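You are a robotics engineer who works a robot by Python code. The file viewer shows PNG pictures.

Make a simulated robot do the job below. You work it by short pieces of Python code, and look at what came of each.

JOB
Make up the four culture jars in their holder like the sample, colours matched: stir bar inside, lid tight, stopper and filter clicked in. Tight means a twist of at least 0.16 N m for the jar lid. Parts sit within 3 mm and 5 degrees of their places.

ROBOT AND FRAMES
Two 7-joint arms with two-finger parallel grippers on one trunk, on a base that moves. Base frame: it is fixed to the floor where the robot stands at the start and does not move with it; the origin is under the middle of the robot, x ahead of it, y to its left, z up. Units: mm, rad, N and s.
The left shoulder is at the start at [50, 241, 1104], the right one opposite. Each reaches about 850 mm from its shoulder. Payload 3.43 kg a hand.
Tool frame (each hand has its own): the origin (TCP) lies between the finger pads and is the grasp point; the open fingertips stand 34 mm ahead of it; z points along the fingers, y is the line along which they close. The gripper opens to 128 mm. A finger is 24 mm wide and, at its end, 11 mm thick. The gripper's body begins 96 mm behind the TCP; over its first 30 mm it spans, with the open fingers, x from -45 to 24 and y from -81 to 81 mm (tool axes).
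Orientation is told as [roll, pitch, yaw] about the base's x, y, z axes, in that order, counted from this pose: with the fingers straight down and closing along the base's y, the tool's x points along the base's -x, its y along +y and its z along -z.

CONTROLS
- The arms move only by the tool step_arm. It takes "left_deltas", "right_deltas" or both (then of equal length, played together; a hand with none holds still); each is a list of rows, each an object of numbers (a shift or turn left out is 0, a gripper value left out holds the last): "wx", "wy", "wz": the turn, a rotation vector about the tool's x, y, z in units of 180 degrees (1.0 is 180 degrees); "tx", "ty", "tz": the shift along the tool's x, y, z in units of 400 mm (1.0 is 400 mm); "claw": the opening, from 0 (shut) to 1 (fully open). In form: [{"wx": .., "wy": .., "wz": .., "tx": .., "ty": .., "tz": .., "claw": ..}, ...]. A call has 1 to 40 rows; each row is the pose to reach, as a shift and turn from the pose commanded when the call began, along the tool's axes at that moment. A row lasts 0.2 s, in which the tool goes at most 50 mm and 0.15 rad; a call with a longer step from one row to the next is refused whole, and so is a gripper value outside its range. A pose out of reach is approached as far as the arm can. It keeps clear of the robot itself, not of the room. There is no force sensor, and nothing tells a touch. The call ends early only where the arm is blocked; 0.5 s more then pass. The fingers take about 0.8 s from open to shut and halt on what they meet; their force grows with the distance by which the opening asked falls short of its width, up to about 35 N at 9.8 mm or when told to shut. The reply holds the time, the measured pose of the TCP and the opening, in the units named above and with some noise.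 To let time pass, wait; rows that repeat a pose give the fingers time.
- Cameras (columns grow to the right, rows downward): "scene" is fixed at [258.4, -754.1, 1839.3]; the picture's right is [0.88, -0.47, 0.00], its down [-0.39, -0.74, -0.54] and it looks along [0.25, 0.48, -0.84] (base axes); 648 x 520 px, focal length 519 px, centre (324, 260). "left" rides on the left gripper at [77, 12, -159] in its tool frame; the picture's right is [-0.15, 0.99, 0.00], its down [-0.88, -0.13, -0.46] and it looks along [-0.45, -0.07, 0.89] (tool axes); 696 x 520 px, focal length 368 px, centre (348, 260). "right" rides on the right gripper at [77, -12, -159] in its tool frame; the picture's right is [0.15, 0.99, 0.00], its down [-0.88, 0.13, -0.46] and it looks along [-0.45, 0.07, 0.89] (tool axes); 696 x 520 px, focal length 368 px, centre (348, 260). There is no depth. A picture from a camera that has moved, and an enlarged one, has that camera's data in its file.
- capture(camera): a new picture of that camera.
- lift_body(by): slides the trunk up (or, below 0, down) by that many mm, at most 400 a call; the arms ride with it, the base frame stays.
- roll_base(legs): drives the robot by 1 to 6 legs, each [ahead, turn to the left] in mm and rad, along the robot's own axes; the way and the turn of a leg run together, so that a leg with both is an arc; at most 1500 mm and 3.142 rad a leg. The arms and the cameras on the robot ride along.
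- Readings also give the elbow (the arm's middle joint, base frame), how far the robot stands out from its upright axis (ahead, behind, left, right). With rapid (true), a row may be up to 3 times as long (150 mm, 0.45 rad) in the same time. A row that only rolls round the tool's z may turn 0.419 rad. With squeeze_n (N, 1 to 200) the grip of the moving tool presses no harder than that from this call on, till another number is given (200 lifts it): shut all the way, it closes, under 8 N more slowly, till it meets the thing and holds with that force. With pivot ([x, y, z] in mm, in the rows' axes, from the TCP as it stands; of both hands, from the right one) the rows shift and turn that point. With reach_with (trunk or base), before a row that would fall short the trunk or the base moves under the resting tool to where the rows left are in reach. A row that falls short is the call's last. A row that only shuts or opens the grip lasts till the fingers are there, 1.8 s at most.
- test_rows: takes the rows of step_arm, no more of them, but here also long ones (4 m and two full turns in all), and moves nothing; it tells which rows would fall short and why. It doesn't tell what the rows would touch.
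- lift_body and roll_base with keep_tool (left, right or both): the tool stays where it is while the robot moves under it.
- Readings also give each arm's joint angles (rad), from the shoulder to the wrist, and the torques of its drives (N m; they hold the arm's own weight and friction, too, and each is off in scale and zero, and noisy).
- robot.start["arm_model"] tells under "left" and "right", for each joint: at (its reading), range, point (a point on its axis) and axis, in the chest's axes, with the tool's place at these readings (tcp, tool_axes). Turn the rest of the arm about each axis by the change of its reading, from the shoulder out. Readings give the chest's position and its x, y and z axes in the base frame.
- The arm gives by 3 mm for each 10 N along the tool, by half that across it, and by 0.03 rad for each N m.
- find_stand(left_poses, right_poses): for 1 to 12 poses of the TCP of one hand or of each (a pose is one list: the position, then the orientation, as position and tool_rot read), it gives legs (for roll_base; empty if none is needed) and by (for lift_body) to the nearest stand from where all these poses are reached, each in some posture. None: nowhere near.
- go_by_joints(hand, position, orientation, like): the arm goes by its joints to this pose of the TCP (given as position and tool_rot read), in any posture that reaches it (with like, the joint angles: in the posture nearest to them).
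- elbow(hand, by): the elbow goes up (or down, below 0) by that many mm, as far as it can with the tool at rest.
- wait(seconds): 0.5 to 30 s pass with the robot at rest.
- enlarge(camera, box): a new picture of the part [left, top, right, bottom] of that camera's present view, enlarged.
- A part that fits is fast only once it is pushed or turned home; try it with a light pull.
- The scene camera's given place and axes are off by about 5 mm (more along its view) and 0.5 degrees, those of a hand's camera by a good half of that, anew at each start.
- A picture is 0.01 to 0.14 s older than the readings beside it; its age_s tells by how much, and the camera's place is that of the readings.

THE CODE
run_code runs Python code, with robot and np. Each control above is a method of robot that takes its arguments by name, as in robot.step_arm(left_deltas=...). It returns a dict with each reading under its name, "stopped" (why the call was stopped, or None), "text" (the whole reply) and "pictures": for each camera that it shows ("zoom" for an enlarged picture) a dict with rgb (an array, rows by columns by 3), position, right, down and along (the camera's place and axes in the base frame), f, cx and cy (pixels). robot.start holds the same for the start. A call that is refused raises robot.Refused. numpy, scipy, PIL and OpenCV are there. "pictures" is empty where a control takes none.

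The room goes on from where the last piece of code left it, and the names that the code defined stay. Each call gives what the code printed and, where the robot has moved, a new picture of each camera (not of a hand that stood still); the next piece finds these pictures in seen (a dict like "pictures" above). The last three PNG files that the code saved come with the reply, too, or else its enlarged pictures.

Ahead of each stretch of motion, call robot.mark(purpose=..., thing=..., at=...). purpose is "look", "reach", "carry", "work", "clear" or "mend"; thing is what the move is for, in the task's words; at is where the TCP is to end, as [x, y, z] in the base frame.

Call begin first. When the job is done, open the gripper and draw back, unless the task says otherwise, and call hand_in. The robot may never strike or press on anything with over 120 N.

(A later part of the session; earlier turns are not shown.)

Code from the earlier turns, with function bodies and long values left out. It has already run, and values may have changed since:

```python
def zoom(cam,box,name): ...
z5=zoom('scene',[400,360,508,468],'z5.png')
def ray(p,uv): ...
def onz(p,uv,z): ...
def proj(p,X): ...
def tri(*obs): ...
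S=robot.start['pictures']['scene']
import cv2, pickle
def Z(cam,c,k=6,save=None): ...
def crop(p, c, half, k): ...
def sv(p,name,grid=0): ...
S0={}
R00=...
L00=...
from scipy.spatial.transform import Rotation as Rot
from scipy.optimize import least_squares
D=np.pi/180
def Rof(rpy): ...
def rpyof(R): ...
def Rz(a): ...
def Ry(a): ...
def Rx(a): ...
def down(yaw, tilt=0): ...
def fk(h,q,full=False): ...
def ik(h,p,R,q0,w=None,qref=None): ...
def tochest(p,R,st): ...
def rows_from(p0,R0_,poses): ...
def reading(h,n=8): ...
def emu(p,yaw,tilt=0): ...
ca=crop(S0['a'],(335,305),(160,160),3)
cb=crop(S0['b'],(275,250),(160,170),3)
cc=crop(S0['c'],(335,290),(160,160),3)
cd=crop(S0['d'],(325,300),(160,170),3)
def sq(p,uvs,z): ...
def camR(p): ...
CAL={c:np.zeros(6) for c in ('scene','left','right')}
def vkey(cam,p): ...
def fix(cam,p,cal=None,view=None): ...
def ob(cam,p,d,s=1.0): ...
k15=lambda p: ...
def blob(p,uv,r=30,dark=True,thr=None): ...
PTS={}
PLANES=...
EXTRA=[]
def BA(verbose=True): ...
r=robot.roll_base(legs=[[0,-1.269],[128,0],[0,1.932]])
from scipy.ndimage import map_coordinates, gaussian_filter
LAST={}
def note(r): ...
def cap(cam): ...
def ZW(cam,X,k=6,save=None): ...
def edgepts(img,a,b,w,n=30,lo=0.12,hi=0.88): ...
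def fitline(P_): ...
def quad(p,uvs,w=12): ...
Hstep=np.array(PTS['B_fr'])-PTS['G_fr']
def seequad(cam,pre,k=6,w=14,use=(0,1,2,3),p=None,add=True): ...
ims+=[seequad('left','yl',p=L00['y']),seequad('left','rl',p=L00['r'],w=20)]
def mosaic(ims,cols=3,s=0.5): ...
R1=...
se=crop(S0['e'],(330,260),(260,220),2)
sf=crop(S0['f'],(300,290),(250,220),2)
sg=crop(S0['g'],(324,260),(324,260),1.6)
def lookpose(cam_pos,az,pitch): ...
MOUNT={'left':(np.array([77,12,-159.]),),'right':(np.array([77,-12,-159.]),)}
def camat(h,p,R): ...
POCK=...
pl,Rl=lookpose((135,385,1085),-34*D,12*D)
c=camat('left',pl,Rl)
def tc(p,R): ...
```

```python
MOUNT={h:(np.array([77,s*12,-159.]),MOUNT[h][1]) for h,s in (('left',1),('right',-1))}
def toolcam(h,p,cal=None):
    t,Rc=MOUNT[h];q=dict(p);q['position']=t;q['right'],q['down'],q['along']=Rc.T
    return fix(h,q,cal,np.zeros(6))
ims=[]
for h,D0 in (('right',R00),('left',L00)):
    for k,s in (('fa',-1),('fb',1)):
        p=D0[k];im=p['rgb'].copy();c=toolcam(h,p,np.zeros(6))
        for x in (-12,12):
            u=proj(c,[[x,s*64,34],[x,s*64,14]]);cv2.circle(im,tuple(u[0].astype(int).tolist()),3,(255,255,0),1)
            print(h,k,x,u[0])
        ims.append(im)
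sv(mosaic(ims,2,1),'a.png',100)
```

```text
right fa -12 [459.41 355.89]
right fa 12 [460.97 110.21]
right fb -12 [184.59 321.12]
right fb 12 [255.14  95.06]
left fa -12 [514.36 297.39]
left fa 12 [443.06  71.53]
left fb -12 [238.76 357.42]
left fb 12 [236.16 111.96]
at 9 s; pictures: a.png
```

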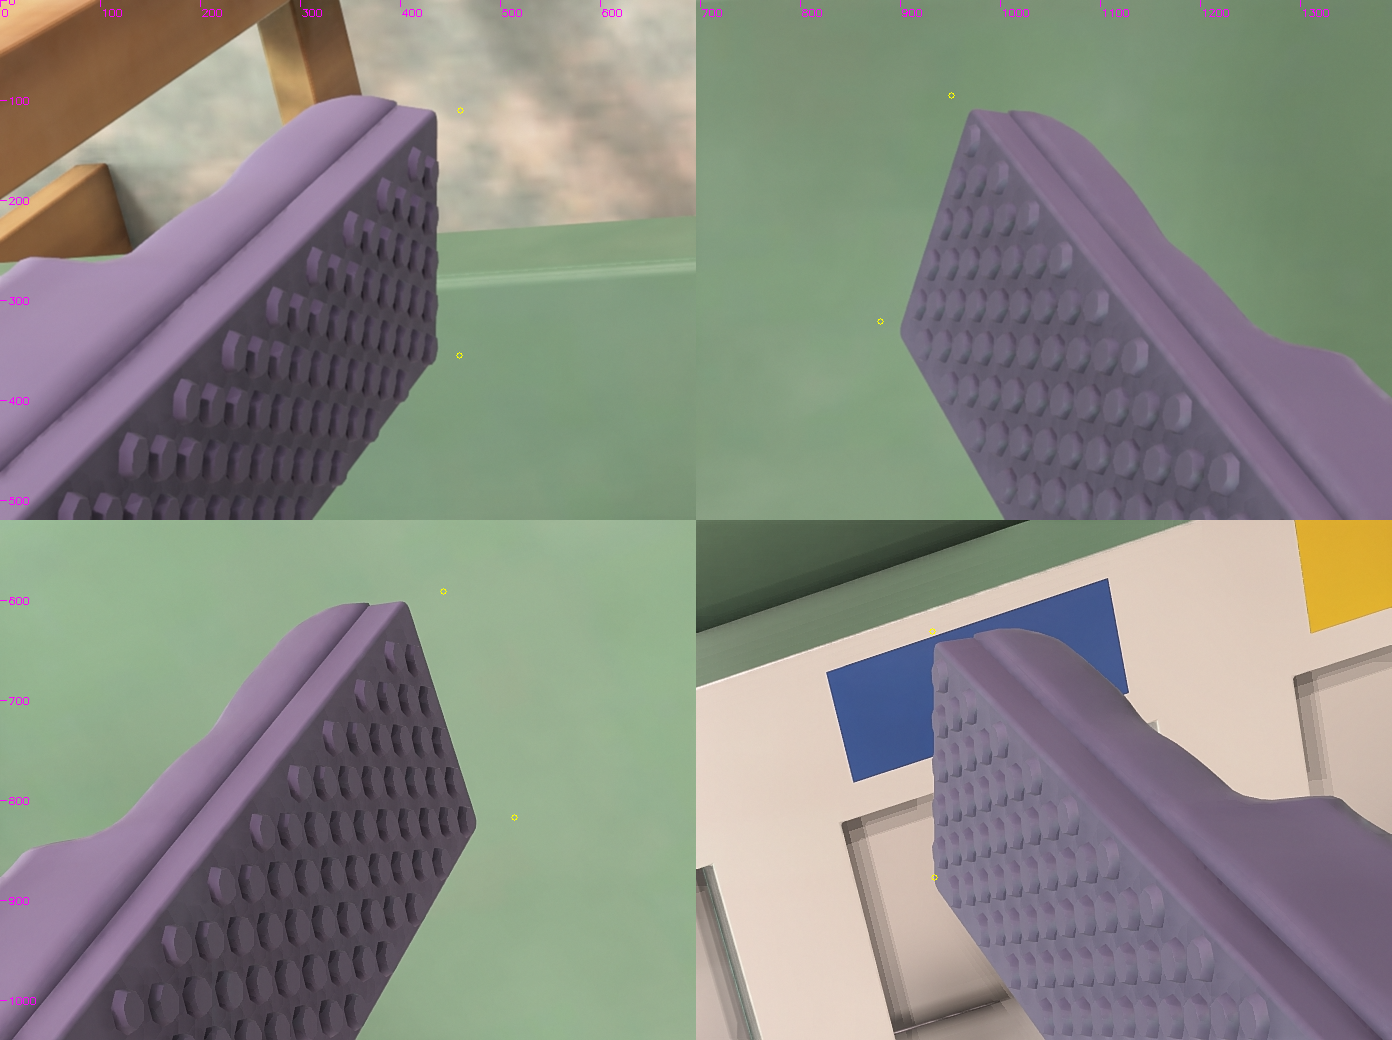

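```python
FT=[('right',R00['fa'],12,-1,(438,110)),('right',R00['fa'],-12,-1,(436,362)),('right',R00['fb'],12,1,(273,109)),('right',R00['fb'],-12,1,(203,334)),
    ('left',L00['fa'],12,-1,(406,80)),('left',L00['fa'],-12,-1,(478,306)),('left',L00['fb'],12,1,(239,123)),('left',L00['fb'],-12,1,(238,366))]
FT=[(h,{k:v for k,v in p.items() if k!='rgb'},x,s,uv,127.9) for h,p,x,s,uv in FT]
import inspect
PTS['FT']=np.array([0,0.8,890.])
ob('scene',S,dict(FT=(324,260)),1e9)   # dummy, so that the finger shape is a free parameter
def ftres(C,X):
    dw,dl,dz=X['FT']-[0,0,890];r=[dw/0.3,(dl-0.8)/0.4,dz/0.6]
    for h,p,x,s,uv,o in FT:
        r+=list((proj(toolcam(h,p,C[h]),[x+np.sign(x)*dw,s*(o/2+dl),34+dz])-uv)/2.5)
    return np.array(r)
EXTRA[:]=[ftres]
s=BA()
print(PTS['FT'],ftres(CAL,PTS))
def pock(): return {c:(PTS['G_nr']+PTS['G_fl']+PTS['G_fr']+PTS['G_nl'])/4+(PTS[c.lower()+'l_nr']+PTS[c.lower()+'l_fr']-PTS['gl_nr']-PTS['gl_fr'])/2 for c in 'GBYR'}
POCK=pock();print(POCK)
def jars():
    z=np.mean([PTS[n][2] for n in PLANES['sh']])
    return {k:sq(fix('scene',p),u,z) for k,p,u in [('B',ca,[(453,67),(825,372),(503,712),(131,401)]),('G',cb,[(434,81),(860,356),(595,755),(162,466)]),('Y',cc,[(627,98),(871,520),(432,697),(194,266)]),('R',cd,[(411,113),(887,436),(624,893),(139,559)])]}
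J=jars();print(J)
```

```text
scene [ 4.11 -0.91 -8.95] [-0.08  0.17  0.34] sd [1.99 2.05 2.64] [0.11 0.1  0.08]
left [ 0.7  -1.37  2.46] [-0.11  0.27 -0.07] sd [0.43 0.5  1.13] [0.11 0.11 0.07]
right [ 0.6  -0.6   3.31] [ 0.1  -0.1  -0.18] sd [0.36 0.46 1.14] [0.1  0.09 0.07]
planes {'H': 879.5, 'rack': 868.5, 'ftop': 884.0, 'sh': 925.5, 'lid': 874.7, 'st': 874.9, 'bar': 863.0} cost 29.4 420
[ -0.12   0.94 889.8 ] [-0.38  0.36 -0.34 -0.31  1.    0.1  -0.87  0.53 -0.6  -0.43  0.23  0.03  0.68  0.36  0.73 -0.74 -1.24  0.28 -0.22]
{'G': array([495.37,  10.93, 879.45]), 'B': array([478.85,  91.44, 879.45]), 'Y': array([462.43, 171.85, 879.43]), 'R': array([445.97, 252.28, 879.44])}
{'B': (array([ 487.79, -426.45,  925.53]), array([52.65, 51.89, 52.01, 52.37]), np.float64(19.39424075828216)), 'G': (array([ 514.68, -499.18,  925.53]), array([52.32, 51.97, 52.48, 52.  ]), np.float64(26.2312103409961)), 'Y': (array([ 649.15, -520.06,  925.53]), array([52.18, 52.24, 52.28, 52.53]), np.float64(-6.360954422213159)), 'R': (array([ 554.44, -660.66,  925.53]), array([52.36, 52.25, 52.24, 52.81]), np.float64(25.52630368162279))}
at 9 s; pictures: none, as the robot has not moved
```

```python
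from scipy.spatial.transform import Slerp
def profile(L,vmax,acc=0.4,v0=0.15,v1=0.1):
    # L: cumulative length (in full rows) of a dense path; vmax: per point speed cap. gives row positions
    v=np.minimum(vmax,1.0).astype(float);v[0]=min(v[0],v0);v[-1]=min(v[-1],v1);dl=np.diff(L)
    for i in range(1,len(v)): v[i]=min(v[i],np.sqrt(v[i-1]**2+2*acc*dl[i-1]))
    for i in range(len(v)-2,-1,-1): v[i]=min(v[i],np.sqrt(v[i+1]**2+2*acc*dl[i]))
    T=np.r_[0,np.cumsum(dl/((v[1:]+v[:-1])/2))];n=max(1,int(np.ceil(T[-1]-1e-6)))
    return np.interp(np.arange(1,n+1)*T[-1]/n,T,L)
p0,R0_=LAST['left']['p'],LAST['left']['R']
pl,Rl=lookpose((135,385,1080),-34*D,12*D)
ang=Rot.from_matrix(R0_.T@Rl).magnitude();n=max(ang/0.14,np.linalg.norm(pl-p0)/45)
L=np.linspace(0,n,200);ss=profile(L,np.ones(200))/n
sl=Slerp([0,1],Rot.from_matrix([R0_,Rl]))
seq=[]
for s_ in ss:
    s_=min(s_,1);p=p0+(pl-p0)*s_;p[2]=p0[2]+(pl[2]-p0[2])*s_**2;seq.append((p,sl(s_).as_matrix()))
rowsL=rows_from(p0,R0_,seq);print(len(rowsL),ang,robot.test_rows(left_deltas=rowsL)['text'])
cB=J['B'][0];yawB=(J['B'][2]-90)*D
tgt=np.r_[cB[:2],1040]
q,e=ik('right',*tc(tgt,down(yawB)),[1.8,1.5,-1.2,2.1,-1.5,1.7,-1],w=[1,.01,.01,.01,.01,.01,.01]);print(q,e,fk('right',q,True)[2][3])
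for s_ in np.linspace(0,1,9):
    qq=LAST['right']['q']+(q-LAST['right']['q'])*s_;p,R,pts,_=fk('right',qq,True)
    print(LAST['cax']@p+LAST['chest'],rpyof(LAST['cax']@R)/D,LAST['cax']@pts[3]+LAST['chest'])
qB=q
```

```text
18 2.210108833210219 every row is in reach
[ 1.35  2.12 -0.83  2.07 -1.18  1.99 -1.19] 0.0038070107870669333 [ -91.55 -513.91   45.14]
[ 469.1  -217.54 1096.04] [ 0.06 -0.08 36.5 ] [ 400.5  -497.91 1246.39]
[ 481.43 -244.69 1098.75] [-2.49 -1.48 22.71] [ 381.82 -511.21 1248.19]
[ 490.77 -273.83 1100.36] [-3.73 -3.35  8.79] [ 362.72 -525.   1245.93]
[ 496.83 -303.99 1099.8 ] [-3.72 -5.05 -5.2 ] [ 343.76 -538.83 1239.46]
[ 499.65 -334.01 1096.08] [ -2.76  -6.04 -19.15] [ 325.51 -552.2  1228.74]
[ 499.52 -362.6  1088.46] [ -1.37  -5.98 -32.87] [ 308.58 -564.61 1213.87]
[ 497.   -388.39 1076.52] [ -0.11  -4.8  -46.14] [ 293.55 -575.54 1195.12]
[ 492.82 -410.06 1060.23] [  0.47  -2.68 -58.76] [ 280.97 -584.5  1172.87]
[ 487.79 -426.46 1039.99] [  0.     0.   -70.61] [ 271.33 -591.05 1147.68]
at 9 s; pictures: scene
```

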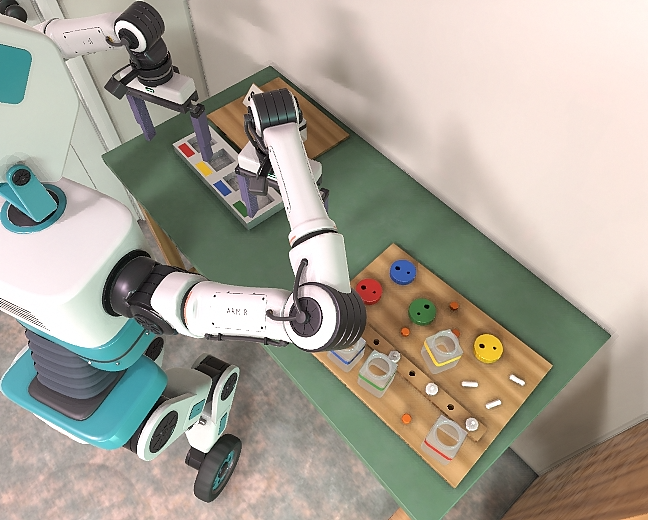

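```python
robot.mark(purpose='reach',thing='blue culture jar',at=[471,-218,1173])
r=robot.lift_body(by=75);note(r);print(r['text'])
R2=dict(h1=Z('right',proj(fix('right',cap('right')),PTS['h1'])))
def seehole(cam,n,k=6,rad=6,add=True,p=None):
    if p is None: p=ZW(cam,PTS[n],k)
    c=fix(cam,p);u0=proj(c,PTS[n]);px=c['f']/np.linalg.norm(PTS[n]-c['position'])
    u,e=ring(p,c,PTS[n],rad)
    if add and e[1]>0.7: ob(cam,p,{n:u},1.0)
    print(cam,n,np.round(u-u0,1),'r',round(e[0],2),'q',round(e[1],2))
    im=p['rgb'].copy();cv2.circle(im,(int(u[0]),int(u[1])),3,(255,0,255),-1);return im
def ring(p,c,X,rad,w=(2.5,0.8,0.4),a0=0,a1=360,fixr=False,chan=None,n=60,sign=0):
    # fit a level circle near X (its height kept) to the picture's edges; gives the centre's pixel, radius and share of inliers
    img=gaussian_filter(p['rgb'].astype(float),(1,1,0));X=np.array(X,float).copy()
    if chan is not None: img=chan(img)[...,None]
    A=np.radians(np.linspace(a0,a1,n,endpoint=False));U=np.stack([np.cos(A),np.sin(A),0*A],1)
    for ww in w:
        s=np.linspace(-ww,ww,int(max(21,ww*30)));E=[]
        for u in U:
            Q=X+(rad+s)[:,None]*u;uv=proj(c,Q)-0.5
            if uv.min()<1 or uv[:,0].max()>img.shape[1]-2 or uv[:,1].max()>img.shape[0]-2: continue
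            v=np.stack([map_coordinates(img[...,k],[uv[:,1],uv[:,0]],order=1) for k in range(img.shape[2])],1)
            gr=np.gradient(v,axis=0)
            g=np.linalg.norm(gr,axis=1) if sign==0 else np.maximum(sign*gr.sum(1),1e-6)
            i=np.argmax(g);j=slice(max(i-2,0),i+3)
            E.append((X+(rad+s[j]@g[j]**2/np.sum(g[j]**2))*u)[:2])
        E=np.array(E)
        if len(E)<8: return proj(c,X),(rad,0,X)
        best=None;rng=np.random.default_rng(1)
        for _ in range(150):
            T=E[rng.choice(len(E),3,replace=False)]
            try: cc_=np.linalg.solve(2*(T[1:]-T[0]),(T[1:]**2).sum(1)-(T[0]**2).sum())
            except Exception: continue
            rr=np.linalg.norm(T[0]-cc_)
            if abs(rr-rad)>max(0.12*rad,0.5): continue
            m=np.abs(np.linalg.norm(E-cc_,axis=1)-rr)<0.15
            if best is None or m.sum()>best[0].sum(): best=(m,cc_,rr)
        if best is None: return proj(c,X),(rad,0,X)
        m,cc_,rr=best
        f=least_squares(lambda x: np.linalg.norm(E[m]-x[:2],axis=1)-(rad if fixr else x[2]),np.r_[cc_,rr]).x
        X[:2]=f[:2];rad=rad if fixr else f[2]
    return proj(c,X),(rad,m.mean(),X)
ims=[seehole('right',n,rad=rr) for n,rr in [('h1',5.7),('h2',5.7),('h3',5.7),('LGb',5.5),('LGs',3.5),('LRs',3.5)]]
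ims+=[seequad('left',c+'l') for c in 'gby']
sv(mosaic(ims),'a.png')
```

```text
clock: 10.5
left_position: [361.8, 63.4, 1176.0]
left_tool_rot: [-0.001, 0.0, 0.638]
left_opening: 127.9
left_joint angles: [1.96, 0.042, -1.265, 1.426, -1.208, 1.923, -1.63]
left_joint torques: [12.68, 2.13, 5.48, -1.51, 0.08, 0.14, -0.03]
left_elbow: [166.3, 268.2, 1302.5]
right_position: [469.8, -217.7, 1171.4]
right_tool_rot: [-0.001, 0.0, 0.634]
right_opening: 127.8
right_joint angles: [-0.01, 2.016, 0.621, 2.08, -0.867, 1.815, -2.395]
right_joint torques: [4.9, 8.04, 4.85, -3.9, 0.1, 0.13, -0.05]
right_elbow: [401.4, -497.4, 1323.3]
trunk travel left (down, up): [-350.0, 51.0]
robot x, y, heading: [42.6, -121.4, 0.642]
stands out: [416.0, 280.0, 299.0, 589.0]
chest position: [40.2, -123.1, 1178.2]
chest axes: [[0.8036, 0.5951, -0.0002], [-0.5951, 0.8036, 0.0001], [0.0002, 0.0, 1.0]]
right h1 [-1.  -1.3] r 6.09 q 1.0
right h2 [-1.6 -1.5] r 6.1 q 1.0
right h3 [-2.  -1.5] r 6.09 q 1.0
right LGb [-1.4 -0.8] r 5.78 q 0.93
right LGs [-1.3 -1.3] r 3.48 q 0.97
right LRs [-0.6 -0.1] r 3.47 q 0.95
left gl {'nr': [-9.8, 3.6], 'fr': [-9.9, 4.1], 'fl': [-9.5, 4.4], 'nl': [-9.2, 4.3]}
left bl {'nr': [-9.3, 4.6], 'fr': [-9.4, 4.7], 'fl': [-9.2, 4.8], 'nl': [-9.3, 5.0]}
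left yl {'fr': [-9.6, 4.8], 'fl': [-9.9, 4.9]}
at 10 s; pictures: scene, right, left, a.png
```

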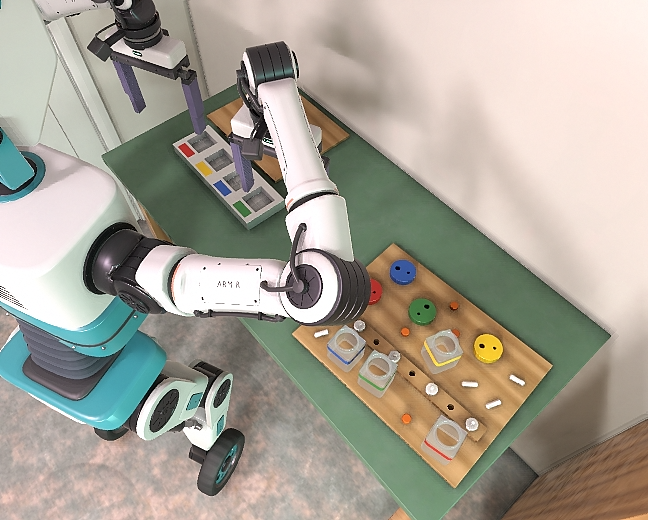

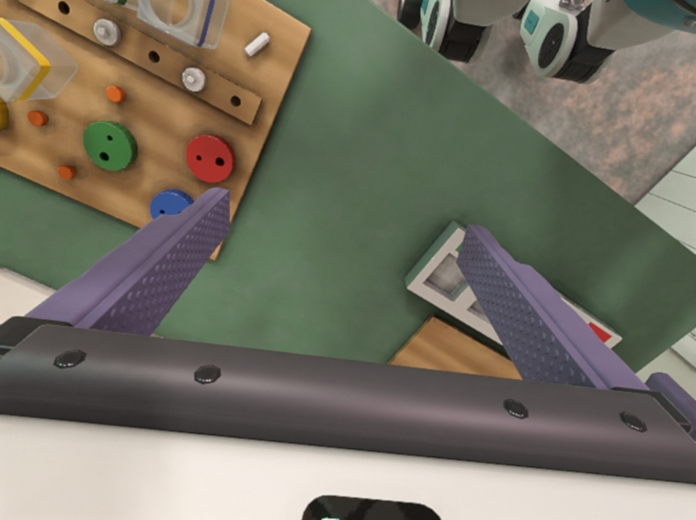

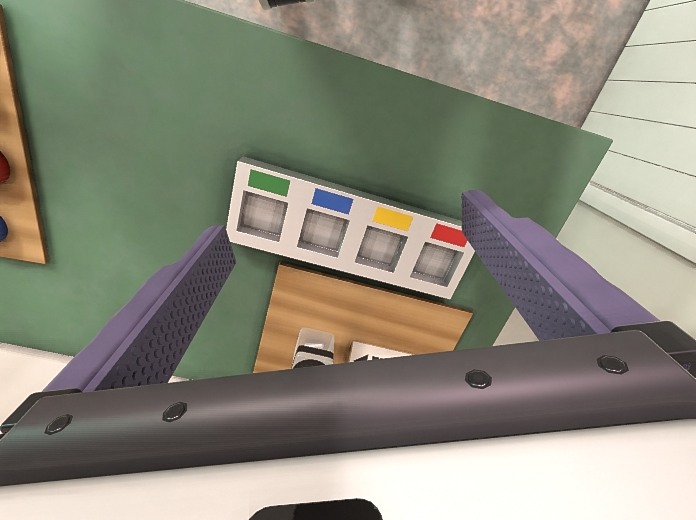

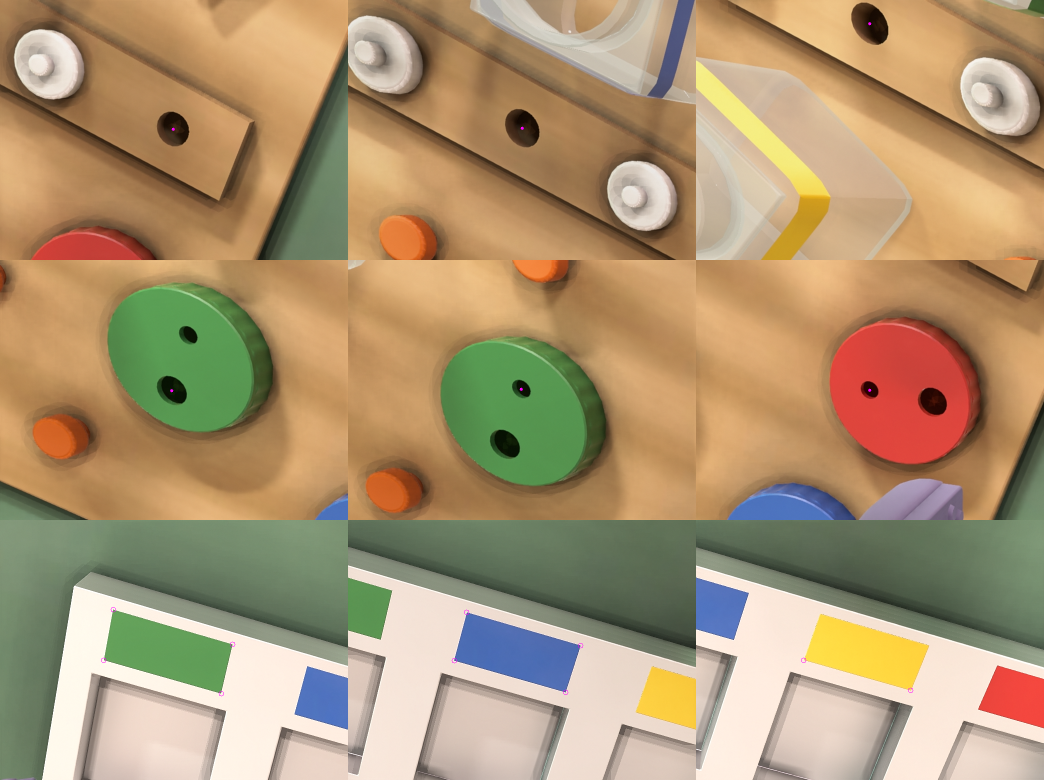

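```python
p0,R0_=LAST['left']['p'],LAST['left']['R']
ang=Rot.from_matrix(R0_.T@Rl).magnitude();n=max(ang/0.14,np.linalg.norm(pl-p0)/42)
ss=profile(np.linspace(0,n,200),np.ones(200))/n
sl=Slerp([0,1],Rot.from_matrix([R0_,Rl]));seq=[]
for s_ in ss:
    s_=min(s_,1);p=p0+(pl-p0)*s_;p[2]=p0[2]+(pl[2]-p0[2])*s_**1.6;seq.append((p,sl(s_).as_matrix()))
rowsL=rows_from(p0,R0_,seq);t=robot.test_rows(left_deltas=rowsL)['text'];print(t)
assert 'every row' in t
robot.mark(purpose='clear',thing='holder',at=pl.tolist())
r=robot.step_arm(left_deltas=rowsL);note(r);print(r['stopped'],LAST['left']['p'],LAST['left']['q'],LAST['chest'])
tgt=np.r_[cB[:2],1025]
q,e=ik('right',*tc(tgt,down(yawB)),[1.57,1.8,-1.2,2.1,-1.5,1.7,-1],w=[1,.01,.01,.01,.01,.01,.01]);print(q,e)
robot.mark(purpose='reach',thing='blue culture jar',at=tgt.tolist())
r=robot.go_by_joints(hand='right',position=tgt.tolist(),orientation=[0,0,float(yawB)],like=q.tolist());note(r);print(r['text'])
CMD=np.r_[tgt,yawB,0,128.]
```

```text
every row is in reach
None [257.7 314.7 972.9] [ 0.67  1.41 -1.08  1.85 -0.18  0.76 -1.87] [  38.9 -123.9 1179.4]
[ 1.57  2.17 -1.27  2.21 -1.39  1.81 -1.21] 2.563541726809012e-07
clock: 18.9
left_position: [257.6, 315.0, 972.7]
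left_tool_rot: [-0.003, 1.358, 2.546]
left_opening: 127.9
left_joint angles: [0.668, 1.41, -1.082, 1.85, -0.185, 0.761, -1.861]
left_joint torques: [6.93, 6.72, 6.33, 2.06, 0.79, 0.42, 0.02]
left_elbow: [-205.1, 372.4, 1129.9]
right_position: [487.9, -426.5, 1024.3]
right_tool_rot: [0.003, -0.002, -1.233]
right_opening: 127.8
right_joint angles: [1.491, 2.192, -1.218, 2.21, -1.361, 1.768, -1.223]
right_joint torques: [-1.82, 1.08, 5.36, -1.3, 0.0, -0.07, 0.04]
right_elbow: [247.2, -595.6, 1198.4]
trunk travel left (down, up): [-350.0, 51.0]
robot x, y, heading: [42.6, -121.4, 0.642]
stands out: [520.0, 280.0, 606.0, 568.0]
chest position: [39.5, -124.8, 1177.9]
chest axes: [[0.8036, 0.5951, -0.0001], [-0.5951, 0.8036, -0.0001], [0.0, 0.0001, 1.0]]
at 19 s; pictures: scene, right, left
```

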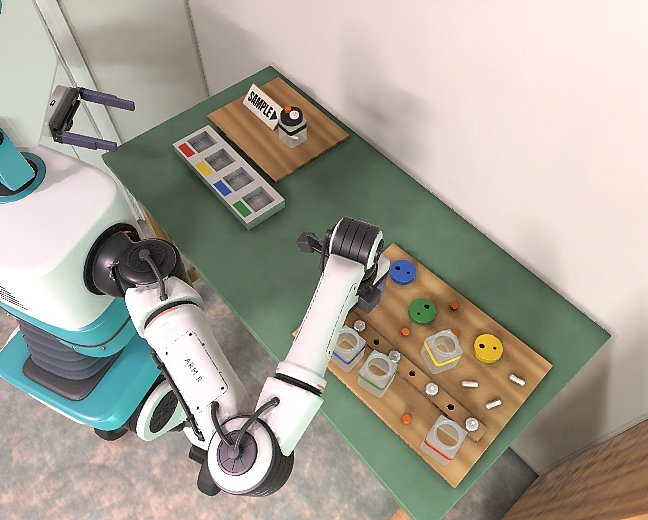

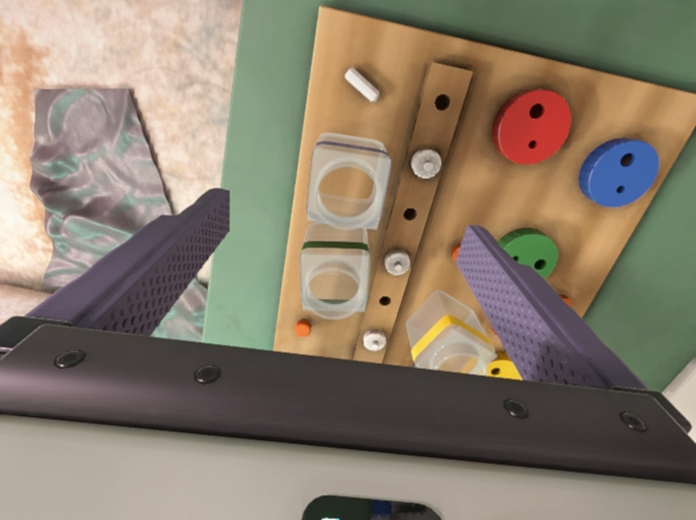

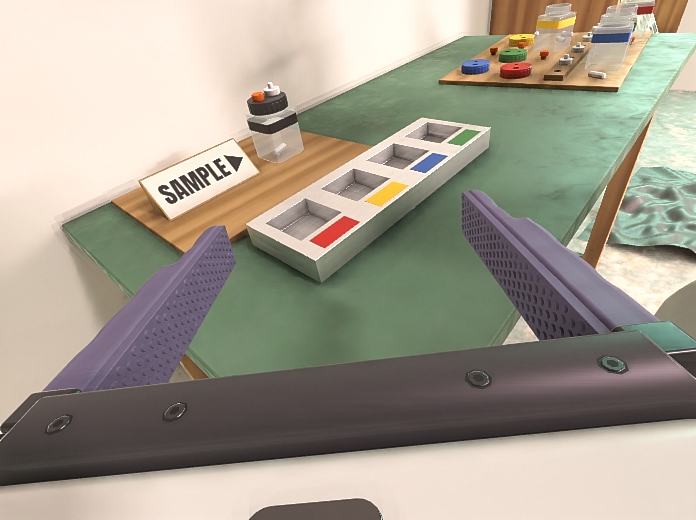

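```python
ims=[seehole('right',n,rad=rr) for n,rr in [('h1',6.1),('h2',6.1),('h3',6.1),('LRb',5.8),('LRs',3.5),('LBb',5.8),('LBs',3.5),('LGb',5.8)]]
ims+=[seequad('left',c+'l') for c in 'gbyr']
ims+=[seequad('scene',c+'l',w=8) for c in 'gbyr']
sv(mosaic(ims,4),'a.png')
Ls=Z('left',(274,122));Lt1=Z('left',(500,55));Lt2=Z('left',(600,45))
sv(crop(Ls,(348,260),(230,260),2),'b.png',100)
sv(mosaic([Lt1,Lt2],2,1),'c.png',100)
```

```text
right h1 [-0.5 -2.4] r 6.12 q 1.0
right h2 [-0.3 -1.2] r 6.1 q 1.0
right h3 [ 0.  -0.2] r 6.08 q 1.0
right LRb [-0.2 -3.3] r 5.8 q 0.98
right LRs [-0.2 -3.1] r 3.52 q 0.97
right LBb [-2.5 -2.4] r 5.8 q 0.98
right LBs [-2.3 -3. ] r 3.51 q 1.0
right LGb [-0.6 -2.4] r 5.78 q 0.98
left gl {'nr': [8.5, -2.1], 'fr': [6.9, -2.2], 'fl': [5.9, -1.3], 'nl': [7.1, -1.2]}
left bl {'nr': [8.5, -2.3], 'fr': [7.2, -2.4], 'fl': [6.5, -1.7], 'nl': [7.6, -1.6]}
left yl {'nr': [8.5, -2.0], 'fr': [7.3, -2.2], 'fl': [6.7, -1.7], 'nl': [7.8, -1.5]}
left rl {'nr': [8.3, -1.6], 'fr': [7.1, -2.0], 'fl': [6.8, -1.6], 'nl': [8.1, -1.3]}
scene gl {'nr': [-0.0, 0.5], 'fr': [0.1, 0.3], 'fl': [-0.2, -0.1], 'nl': [-0.5, 0.0]}
scene bl {'nr': [-0.2, 0.1], 'fr': [-0.1, 0.1], 'fl': [-0.6, -0.3], 'nl': [-0.6, -0.2]}
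scene yl {'nr': [-0.3, -0.1], 'fr': [-0.4, -0.1], 'fl': [-0.7, -0.4], 'nl': [-0.6, -0.5]}
scene rl {'nr': [-0.8, -0.5], 'fr': [-0.9, -0.4], 'fl': [-1.2, -0.6], 'nl': [-1.1, -0.6]}
at 19 s; pictures: a.png, b.png, c.png
```

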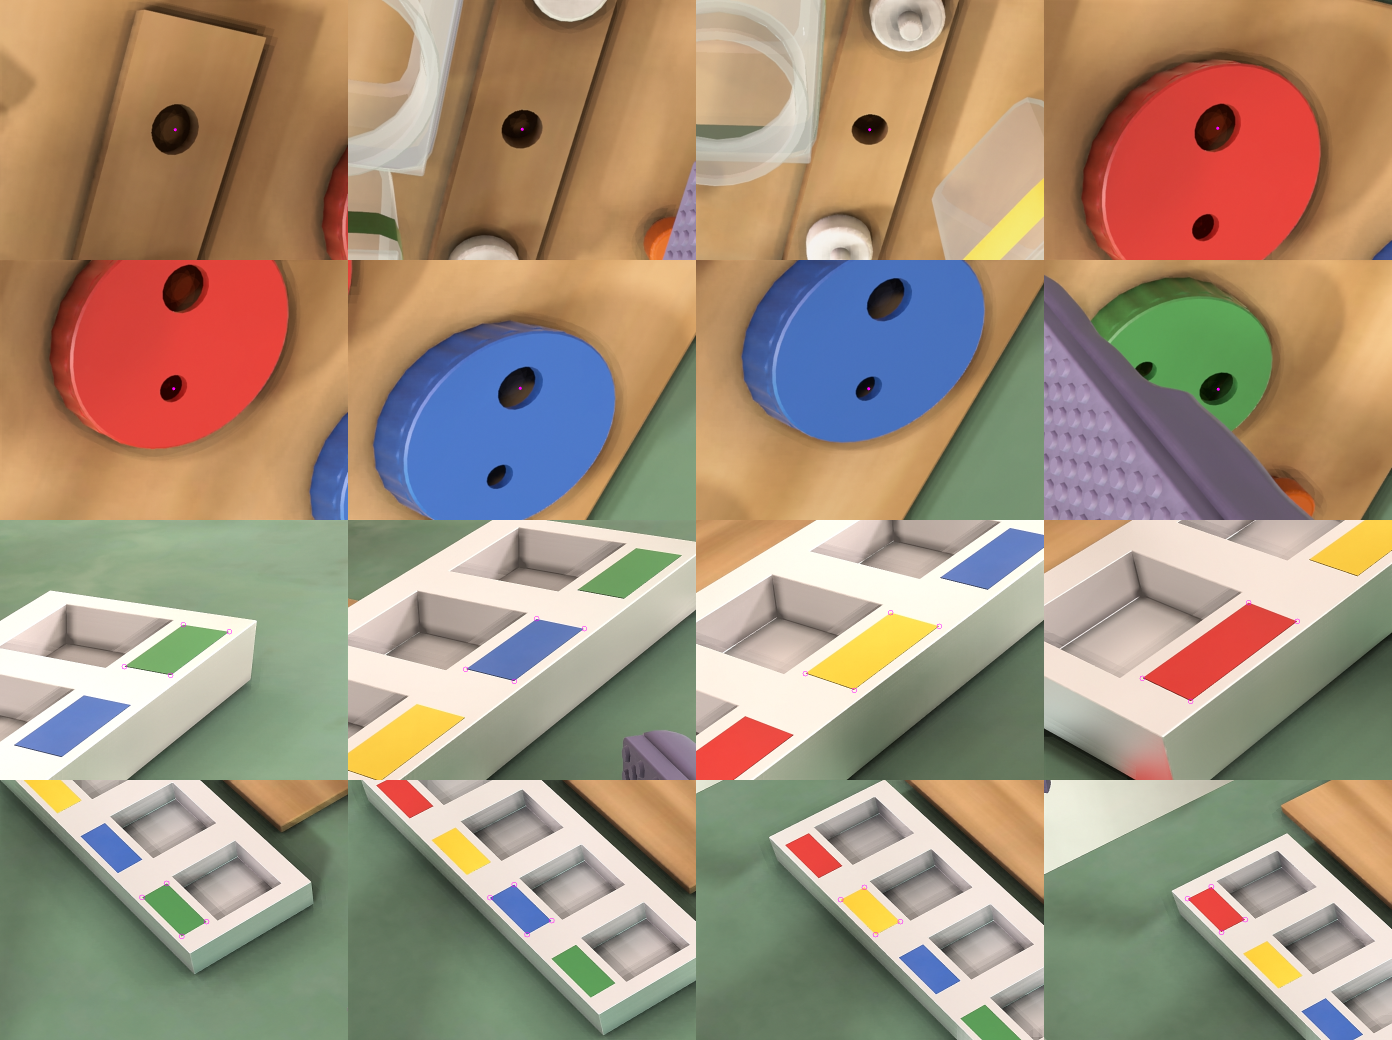

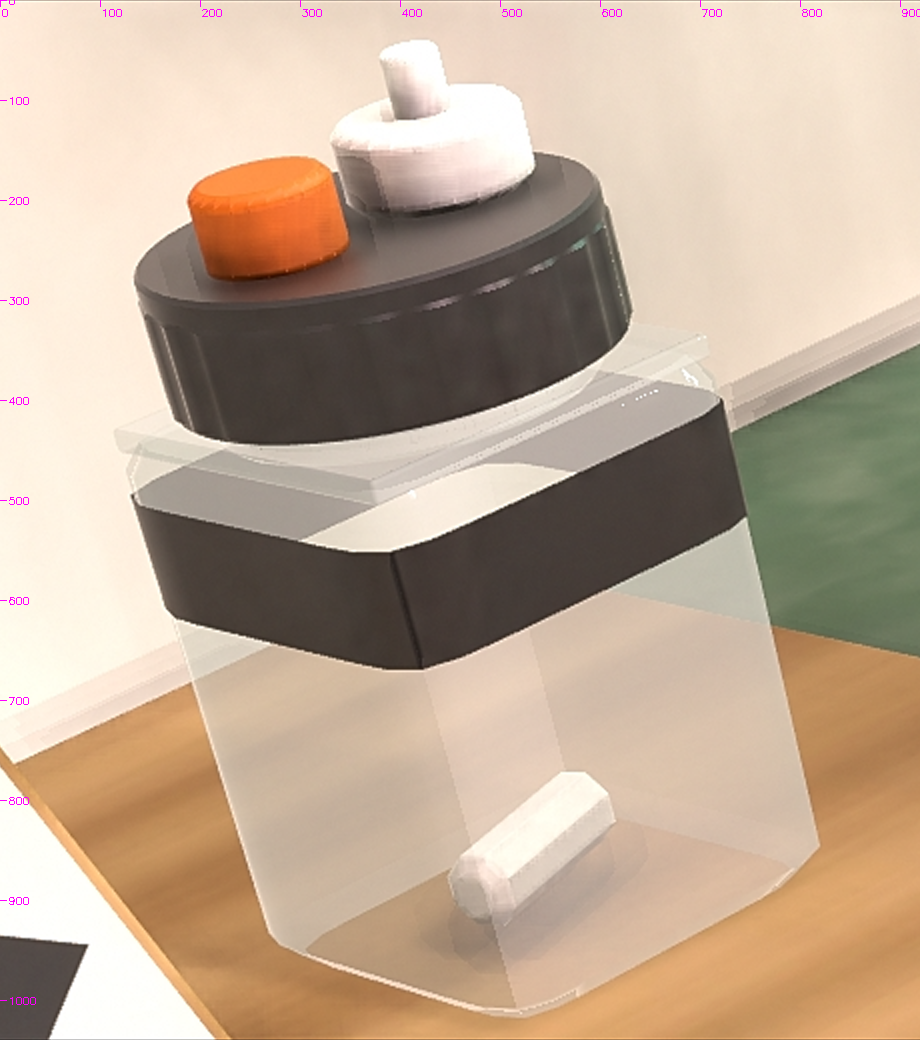

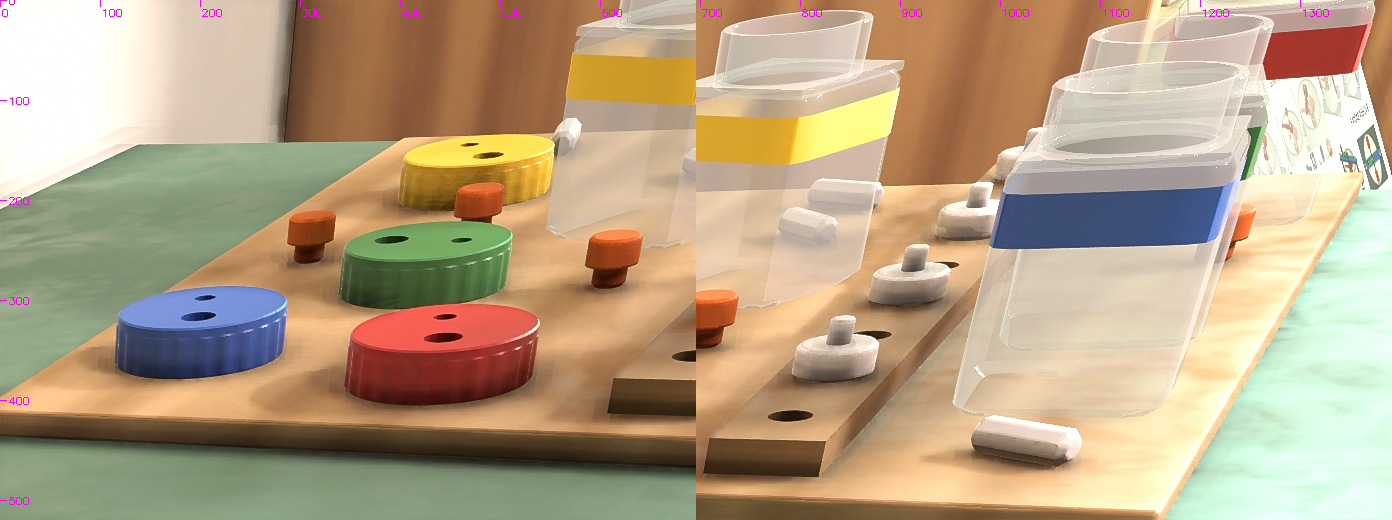

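```python
ob('left',Lt1,dict(LBb=(198,317),LBs=(205.5,298),LRb=(443,338),LRs=(446,317),LGb=(391,239.5),LGs=(461.5,240),LYb=(488,155),LYs=(470,144.5),st2=(312,215),st3=(480,187),st1=(615,235)),1.2)
ob('left',Lt2,dict(h1=(94,416),f1=(147,318),f2=(222,246),f3=(287,185),b1=(331,440)),1.5)
s=BA();POCK=pock();J=jars();print(POCK,J)
def hz(c,uv,xy):
    o,d=ray(c,uv);t=((np.array(xy[:2])-o[:2])@d[:2])/(d[:2]@d[:2]);return o[2]+t*d[2]
def circ(X,r,n=48): 
    A=np.linspace(0,2*np.pi,n+1);return np.array(X,float)+r*np.stack([np.cos(A),np.sin(A),0*A],1)
def sqr(X,w,yaw): return np.array(X,float)+np.array([Rz(yaw)@[a*w/2,b*w/2,0] for a,b in [(1,1),(1,-1),(-1,-1),(-1,1),(1,1)]])
def draw(c,curves,col=(255,0,255),im=None):
    im=c['rgb'].copy() if im is None else im
    for cv in curves: cv2.polylines(im,[np.round((proj(c,cv)-0.5)*8).astype(np.int32)],False,col,1,cv2.LINE_AA,3)
    return im
ss_=fix('scene',crop(S0['sample'],(365,300),(150,160),3));ls_=fix('left',crop(Ls,(348,260),(230,260),2))
st_,e=tri((ss_,(383,152)),(ls_,(258,178)));print('stopper top',st_,e)
ft_,e=tri((ss_,(492,207)),(ls_,(409,49)));print('filter tip',ft_,e)
sh_,e=tri((ss_,(190,345)),(ls_,(373,481)));print('shoulder corner',sh_,e)
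cs=(st_+ft_)/2
sv(draw(ls_,[circ(np.r_[cs[:2],sh_[2]+19],27.5),circ(np.r_[cs[:2],sh_[2]+3],27.5),circ(st_-[0,0,9],8.5),circ(ft_-[0,0,15.5],11.5)]),'a.png',100)
pj=ZW('right',np.r_[J['B'][0][:2],925],4.5);cj=fix('right',pj)
zs=J['B'][0][2]
sv(draw(cj,[sqr(J['B'][0],52.3,J['B'][2]*D),circ(J['B'][0]+[0,0,14],23.5)]),'b.png',100)
c2=fix('left',crop(Lt2,(400,240),(200,200),2.5))
sv(draw(c2,[sqr(J['B'][0],52.3,J['B'][2]*D),circ(J['B'][0]+[0,0,14],23.5),sqr(np.r_[J['B'][0][:2],858.5],54,J['B'][2]*D)]),'c.png',100)
```

```text
scene [ 3.98 -2.13 -7.75] [-0.15  0.16  0.37] sd [1.38 1.75 1.57] [0.09 0.07 0.05]
left [ 0.39 -1.27  2.87] [-0.05  0.33 -0.07] sd [0.25 0.34 0.75] [0.06 0.05 0.05]
right [ 0.41 -0.57  3.91] [ 0.14 -0.05 -0.17] sd [0.27 0.36 0.7 ] [0.07 0.06 0.05]
planes {'H': 879.6, 'rack': 868.4, 'ftop': 884.0, 'sh': 925.5, 'lid': 874.4, 'st': 874.4, 'bar': 863.3} cost 48.7 588
{'G': array([495.08,  10.45, 879.6 ]), 'B': array([478.6 ,  90.9 , 879.59]), 'Y': array([462.21, 171.27, 879.57]), 'R': array([445.78, 251.7 , 879.56])} {'B': (array([ 487.58, -426.13,  925.54]), array([52.59, 51.82, 51.95, 52.3 ]), np.float64(19.37561722731496)), 'G': (array([ 514.42, -498.79,  925.54]), array([52.27, 51.9 , 52.44, 51.93]), np.float64(26.21526089238923)), 'Y': (array([ 648.73, -519.71,  925.54]), array([52.11, 52.17, 52.22, 52.46]), np.float64(-6.372597637978584)), 'R': (array([ 554.14, -660.12,  925.54]), array([52.32, 52.19, 52.2 , 52.75]), np.float64(25.515592516227972))}
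stopper top [663.   180.84 953.9 ] [0.1, 0.1]
filter tip [668.09 156.33 961.01] [0.0, 0.0]
shoulder corner [634.39 187.91 926.27] [0.6, 0.6]
at 19 s; pictures: a.png, b.png, c.png
```

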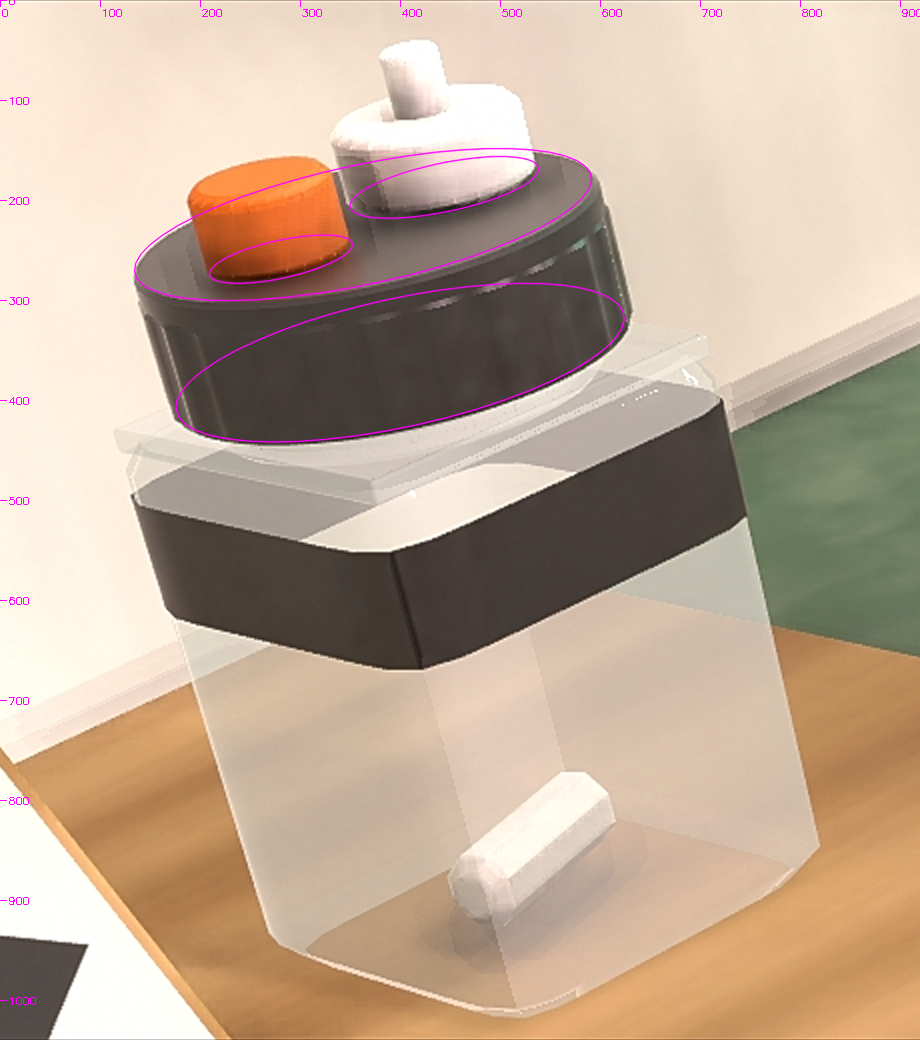

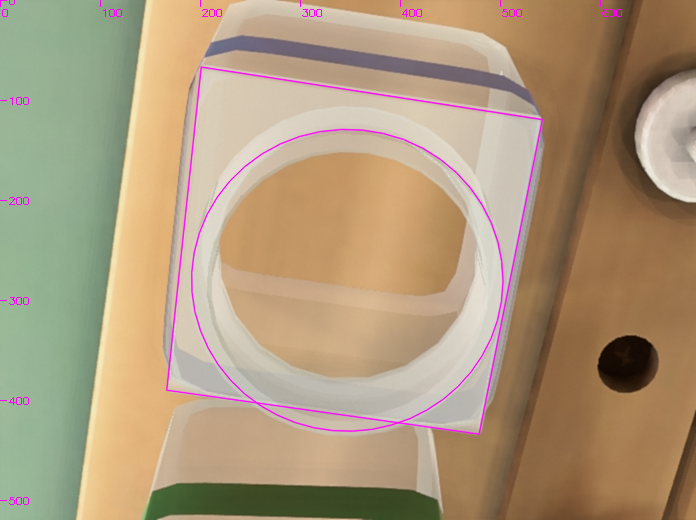

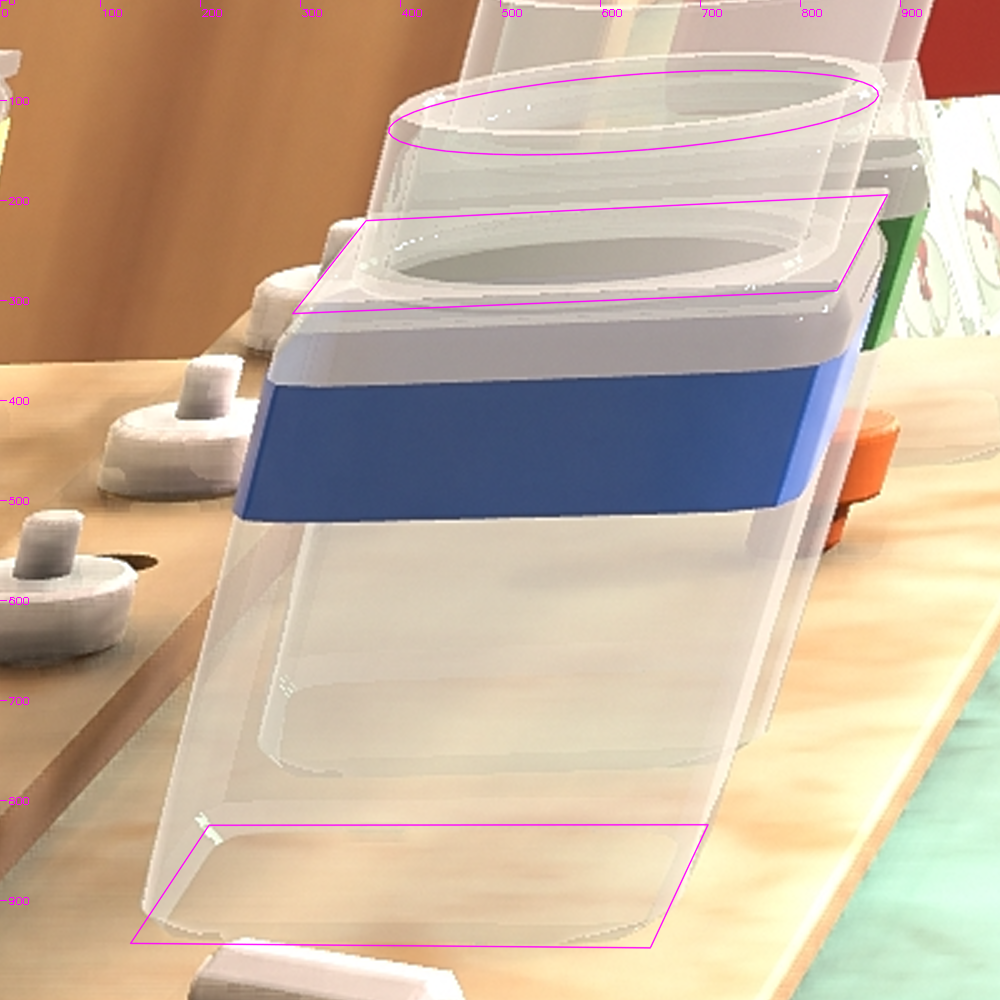

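```python
LOG=[]
def pose(s): return np.array(s[:3],float),down(s[3],s[4])
def plan(wps,start=None,rad=35,vend=0.1,slow=None,acc=0.4,vmax=1.0,v0=0.15):
    # wps: states (x,y,z,yaw,tilt,opening); corners are rounded; slow=(mm,speed): speed cap over the last mm
    W=[np.array(CMD if start is None else start,float)]+[np.array(w,float) for w in wps]
    sc=np.array([1,1,1,330,330,0.0]);ln=lambda a,b: max(np.linalg.norm((b-a)[:3]),330*np.linalg.norm((b-a)[3:5]),1e-6)
    rads=[rad]*(len(W)-2) if np.isscalar(rad) else rad
    pts=[W[0]]
    for i in range(1,len(W)):
        if i<len(W)-1:
            l1,l2=ln(W[i-1],W[i]),ln(W[i],W[i+1])
            r1=min(rads[i-1],l1*(0.5 if i>1 else 0.9));r2=min(rads[i-1],l2*(0.5 if i<len(W)-2 else 0.9))
            a=W[i]+(W[i-1]-W[i])*r1/l1;b=W[i]+(W[i+1]-W[i])*r2/l2
            p=pts[-1];pts+=[p+(a-p)*t for t in np.linspace(0,1,60)[1:]]
            pts+=[(1-t)**2*a+2*t*(1-t)*W[i]+t*t*b for t in np.linspace(0,1,30)[1:]]
        else:
            p=pts[-1];pts+=[p+(W[i]-p)*t for t in np.linspace(0,1,80)[1:]]
    X=np.array(pts);d=np.diff(X,axis=0);dp=np.linalg.norm(d[:,:3],axis=1)
    dl=np.maximum(np.maximum(dp/46,np.linalg.norm(d[:,3:5],axis=1)/0.14),1e-7);L=np.r_[0,np.cumsum(dl)]
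    vm=np.full(len(L),vmax)
    # slower in tight bends
    tt=d[:,:3]/dl[:,None]/46;k=np.linalg.norm(np.diff(tt,axis=0),axis=1)/((dl[1:]+dl[:-1])/2);k[np.minimum(dl[1:],dl[:-1])<1e-5]=0
    vm[1:-1]=np.minimum(vm[1:-1],np.maximum(np.sqrt(0.55/np.maximum(k,1e-6)),0.25))
    if slow is not None:
        rest=np.r_[np.cumsum(dp[::-1])[::-1],0];vm[rest<=slow[0]]=np.minimum(vm[rest<=slow[0]],slow[1]/46)
    ss=profile(L,vm,acc,v0,vend)
    out=np.stack([np.interp(ss,L,X[:,j]) for j in range(6)],1);out[-1]=W[-1]
    return out
def play(states,squeeze=None,test=True,quiet=False):
    global CMD
    states=np.array(states,float)
    for i0 in range(0,len(states),40):
        ch=states[i0:i0+40];p0,R0_=pose(CMD)
        same=np.allclose(ch[:,5],CMD[5])
        rows=rows_from(p0,R0_,[pose(s)+(None if same else s[5],) for s in ch])
        if test:
            t=robot.test_rows(right_deltas=rows)['text']
            if 'every row is in reach' not in t: raise RuntimeError(t)
        kw={} if squeeze is None else dict(squeeze_n=squeeze)
        t0=LAST['t'];r=robot.step_arm(right_deltas=rows,**kw);note(r);CMD=ch[-1].copy()
        m=LAST['right'];p,R=pose(CMD);er=Rot.from_matrix(m['R']@R.T).as_rotvec()
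        LOG.append(dict(cmd=CMD.copy(),**m,t=LAST['t']))
        if not quiet: print('rows',len(ch),'dt %.1f'%(LAST['t']-t0),'cmd',CMD[:3],round(CMD[3]/D,1),'err',m['p']-p,er/D,'open',m['o'],'q',m['q'],'tq',m['tq'],'chest z',LAST['chest'][2])
        if r['stopped']: print(r['text']);raise RuntimeError('stopped: '+str(r['stopped']))
    return r
def S_(p=None,z=None,yaw=None,tilt=None,o=None,base=None,d=None):
    s=np.array(CMD if base is None else base,float).copy()
    if p is not None: s[:len(p)]=p
    if z is not None: s[2]=z
    if yaw is not None: s[3]=yaw
    if tilt is not None: s[4]=tilt
    if o is not None: s[5]=o
    if d is not None: s[:3]+=d
    return s
def go(*wps,squeeze=None,**k): return play(plan(wps,**k),squeeze)
def grip(o,squeeze=None): return play([S_(o=o)],squeeze,test=False)
def mark(purpose,thing,at): robot.mark(purpose=purpose,thing=thing,at=[float(v) for v in at[:3]])
g=S_(J['B'][0][:2],930,o=78);mark('reach','blue culture jar',g)
go(S_(z=975,base=g),g)
grip(0,squeeze=20)
```

```text
rows 4 dt 1.1 cmd [ 487.58 -426.13  930.  ] -70.6 err [ 0.72 -0.07  0.4 ] [-0.26  0.21 -0.1 ] open 78.1 q [ 1.38  2.21 -1.52  2.25 -1.55  1.42 -1.23] tq [-1.61  2.31  5.67  0.02 -0.04 -0.03 -0.04] chest z 1179.3
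rows 1 dt 2.0 cmd [ 487.58 -426.13  930.  ] -70.6 err [0.62 0.03 0.4 ] [ 0.02 -0.05 -0.04] open 55.3 q [ 1.38  2.21 -1.53  2.25 -1.55  1.41 -1.23] tq [-1.42  2.18  5.72 -0.15  0.04 -0.03  0.01] chest z 1179.3
at 22 s; pictures: scene, right
```

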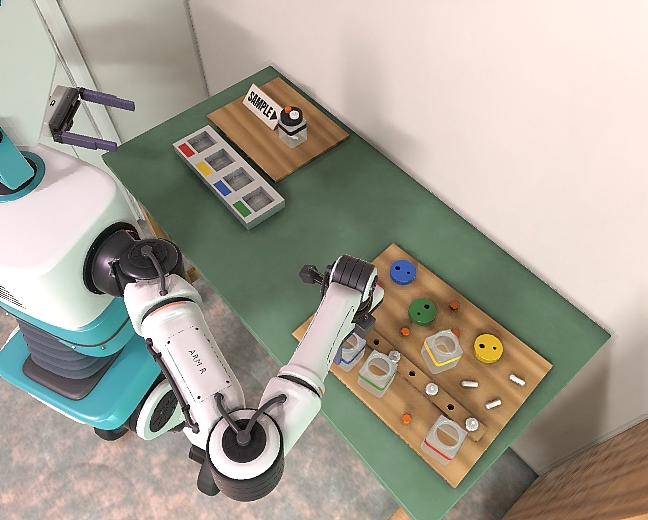

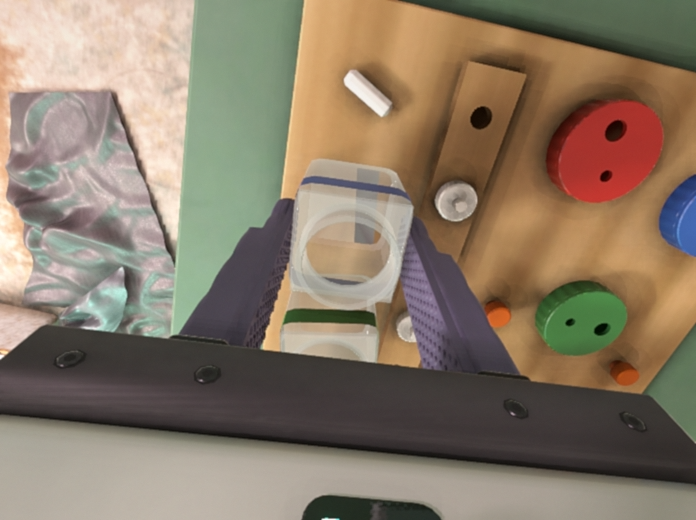

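```python
ims=[seehole('right',n,rad=rr) for n,rr in [('h1',6.1),('LRb',5.8),('LRs',3.5),('LGb',5.8),('LGs',3.5)]]
pj=Z('right',(350,235),3.2);ct=toolcam('right',pj)
def tz(c,uv,z): return onz(c,uv,z)
Xs=sqr([0,0,4.5],52.3,0)
im=draw(ct,[Xs,circ([0,0,-11.5],23.7)]);sv(im,'a.png',100);sv(crop(pj,(348,260),(260,260),2),'b.png',100)
```

```text
right h1 [-5.4  5.3] r 6.12 q 1.0
right LRb [-8.2  5. ] r 5.81 q 0.97
right LRs [-7.6  3.9] r 3.53 q 0.98
right LGb [-6.5  1.4] r 5.79 q 0.98
right LGs [-6.3  1.5] r 3.51 q 1.0
at 22 s; pictures: a.png, b.png
```

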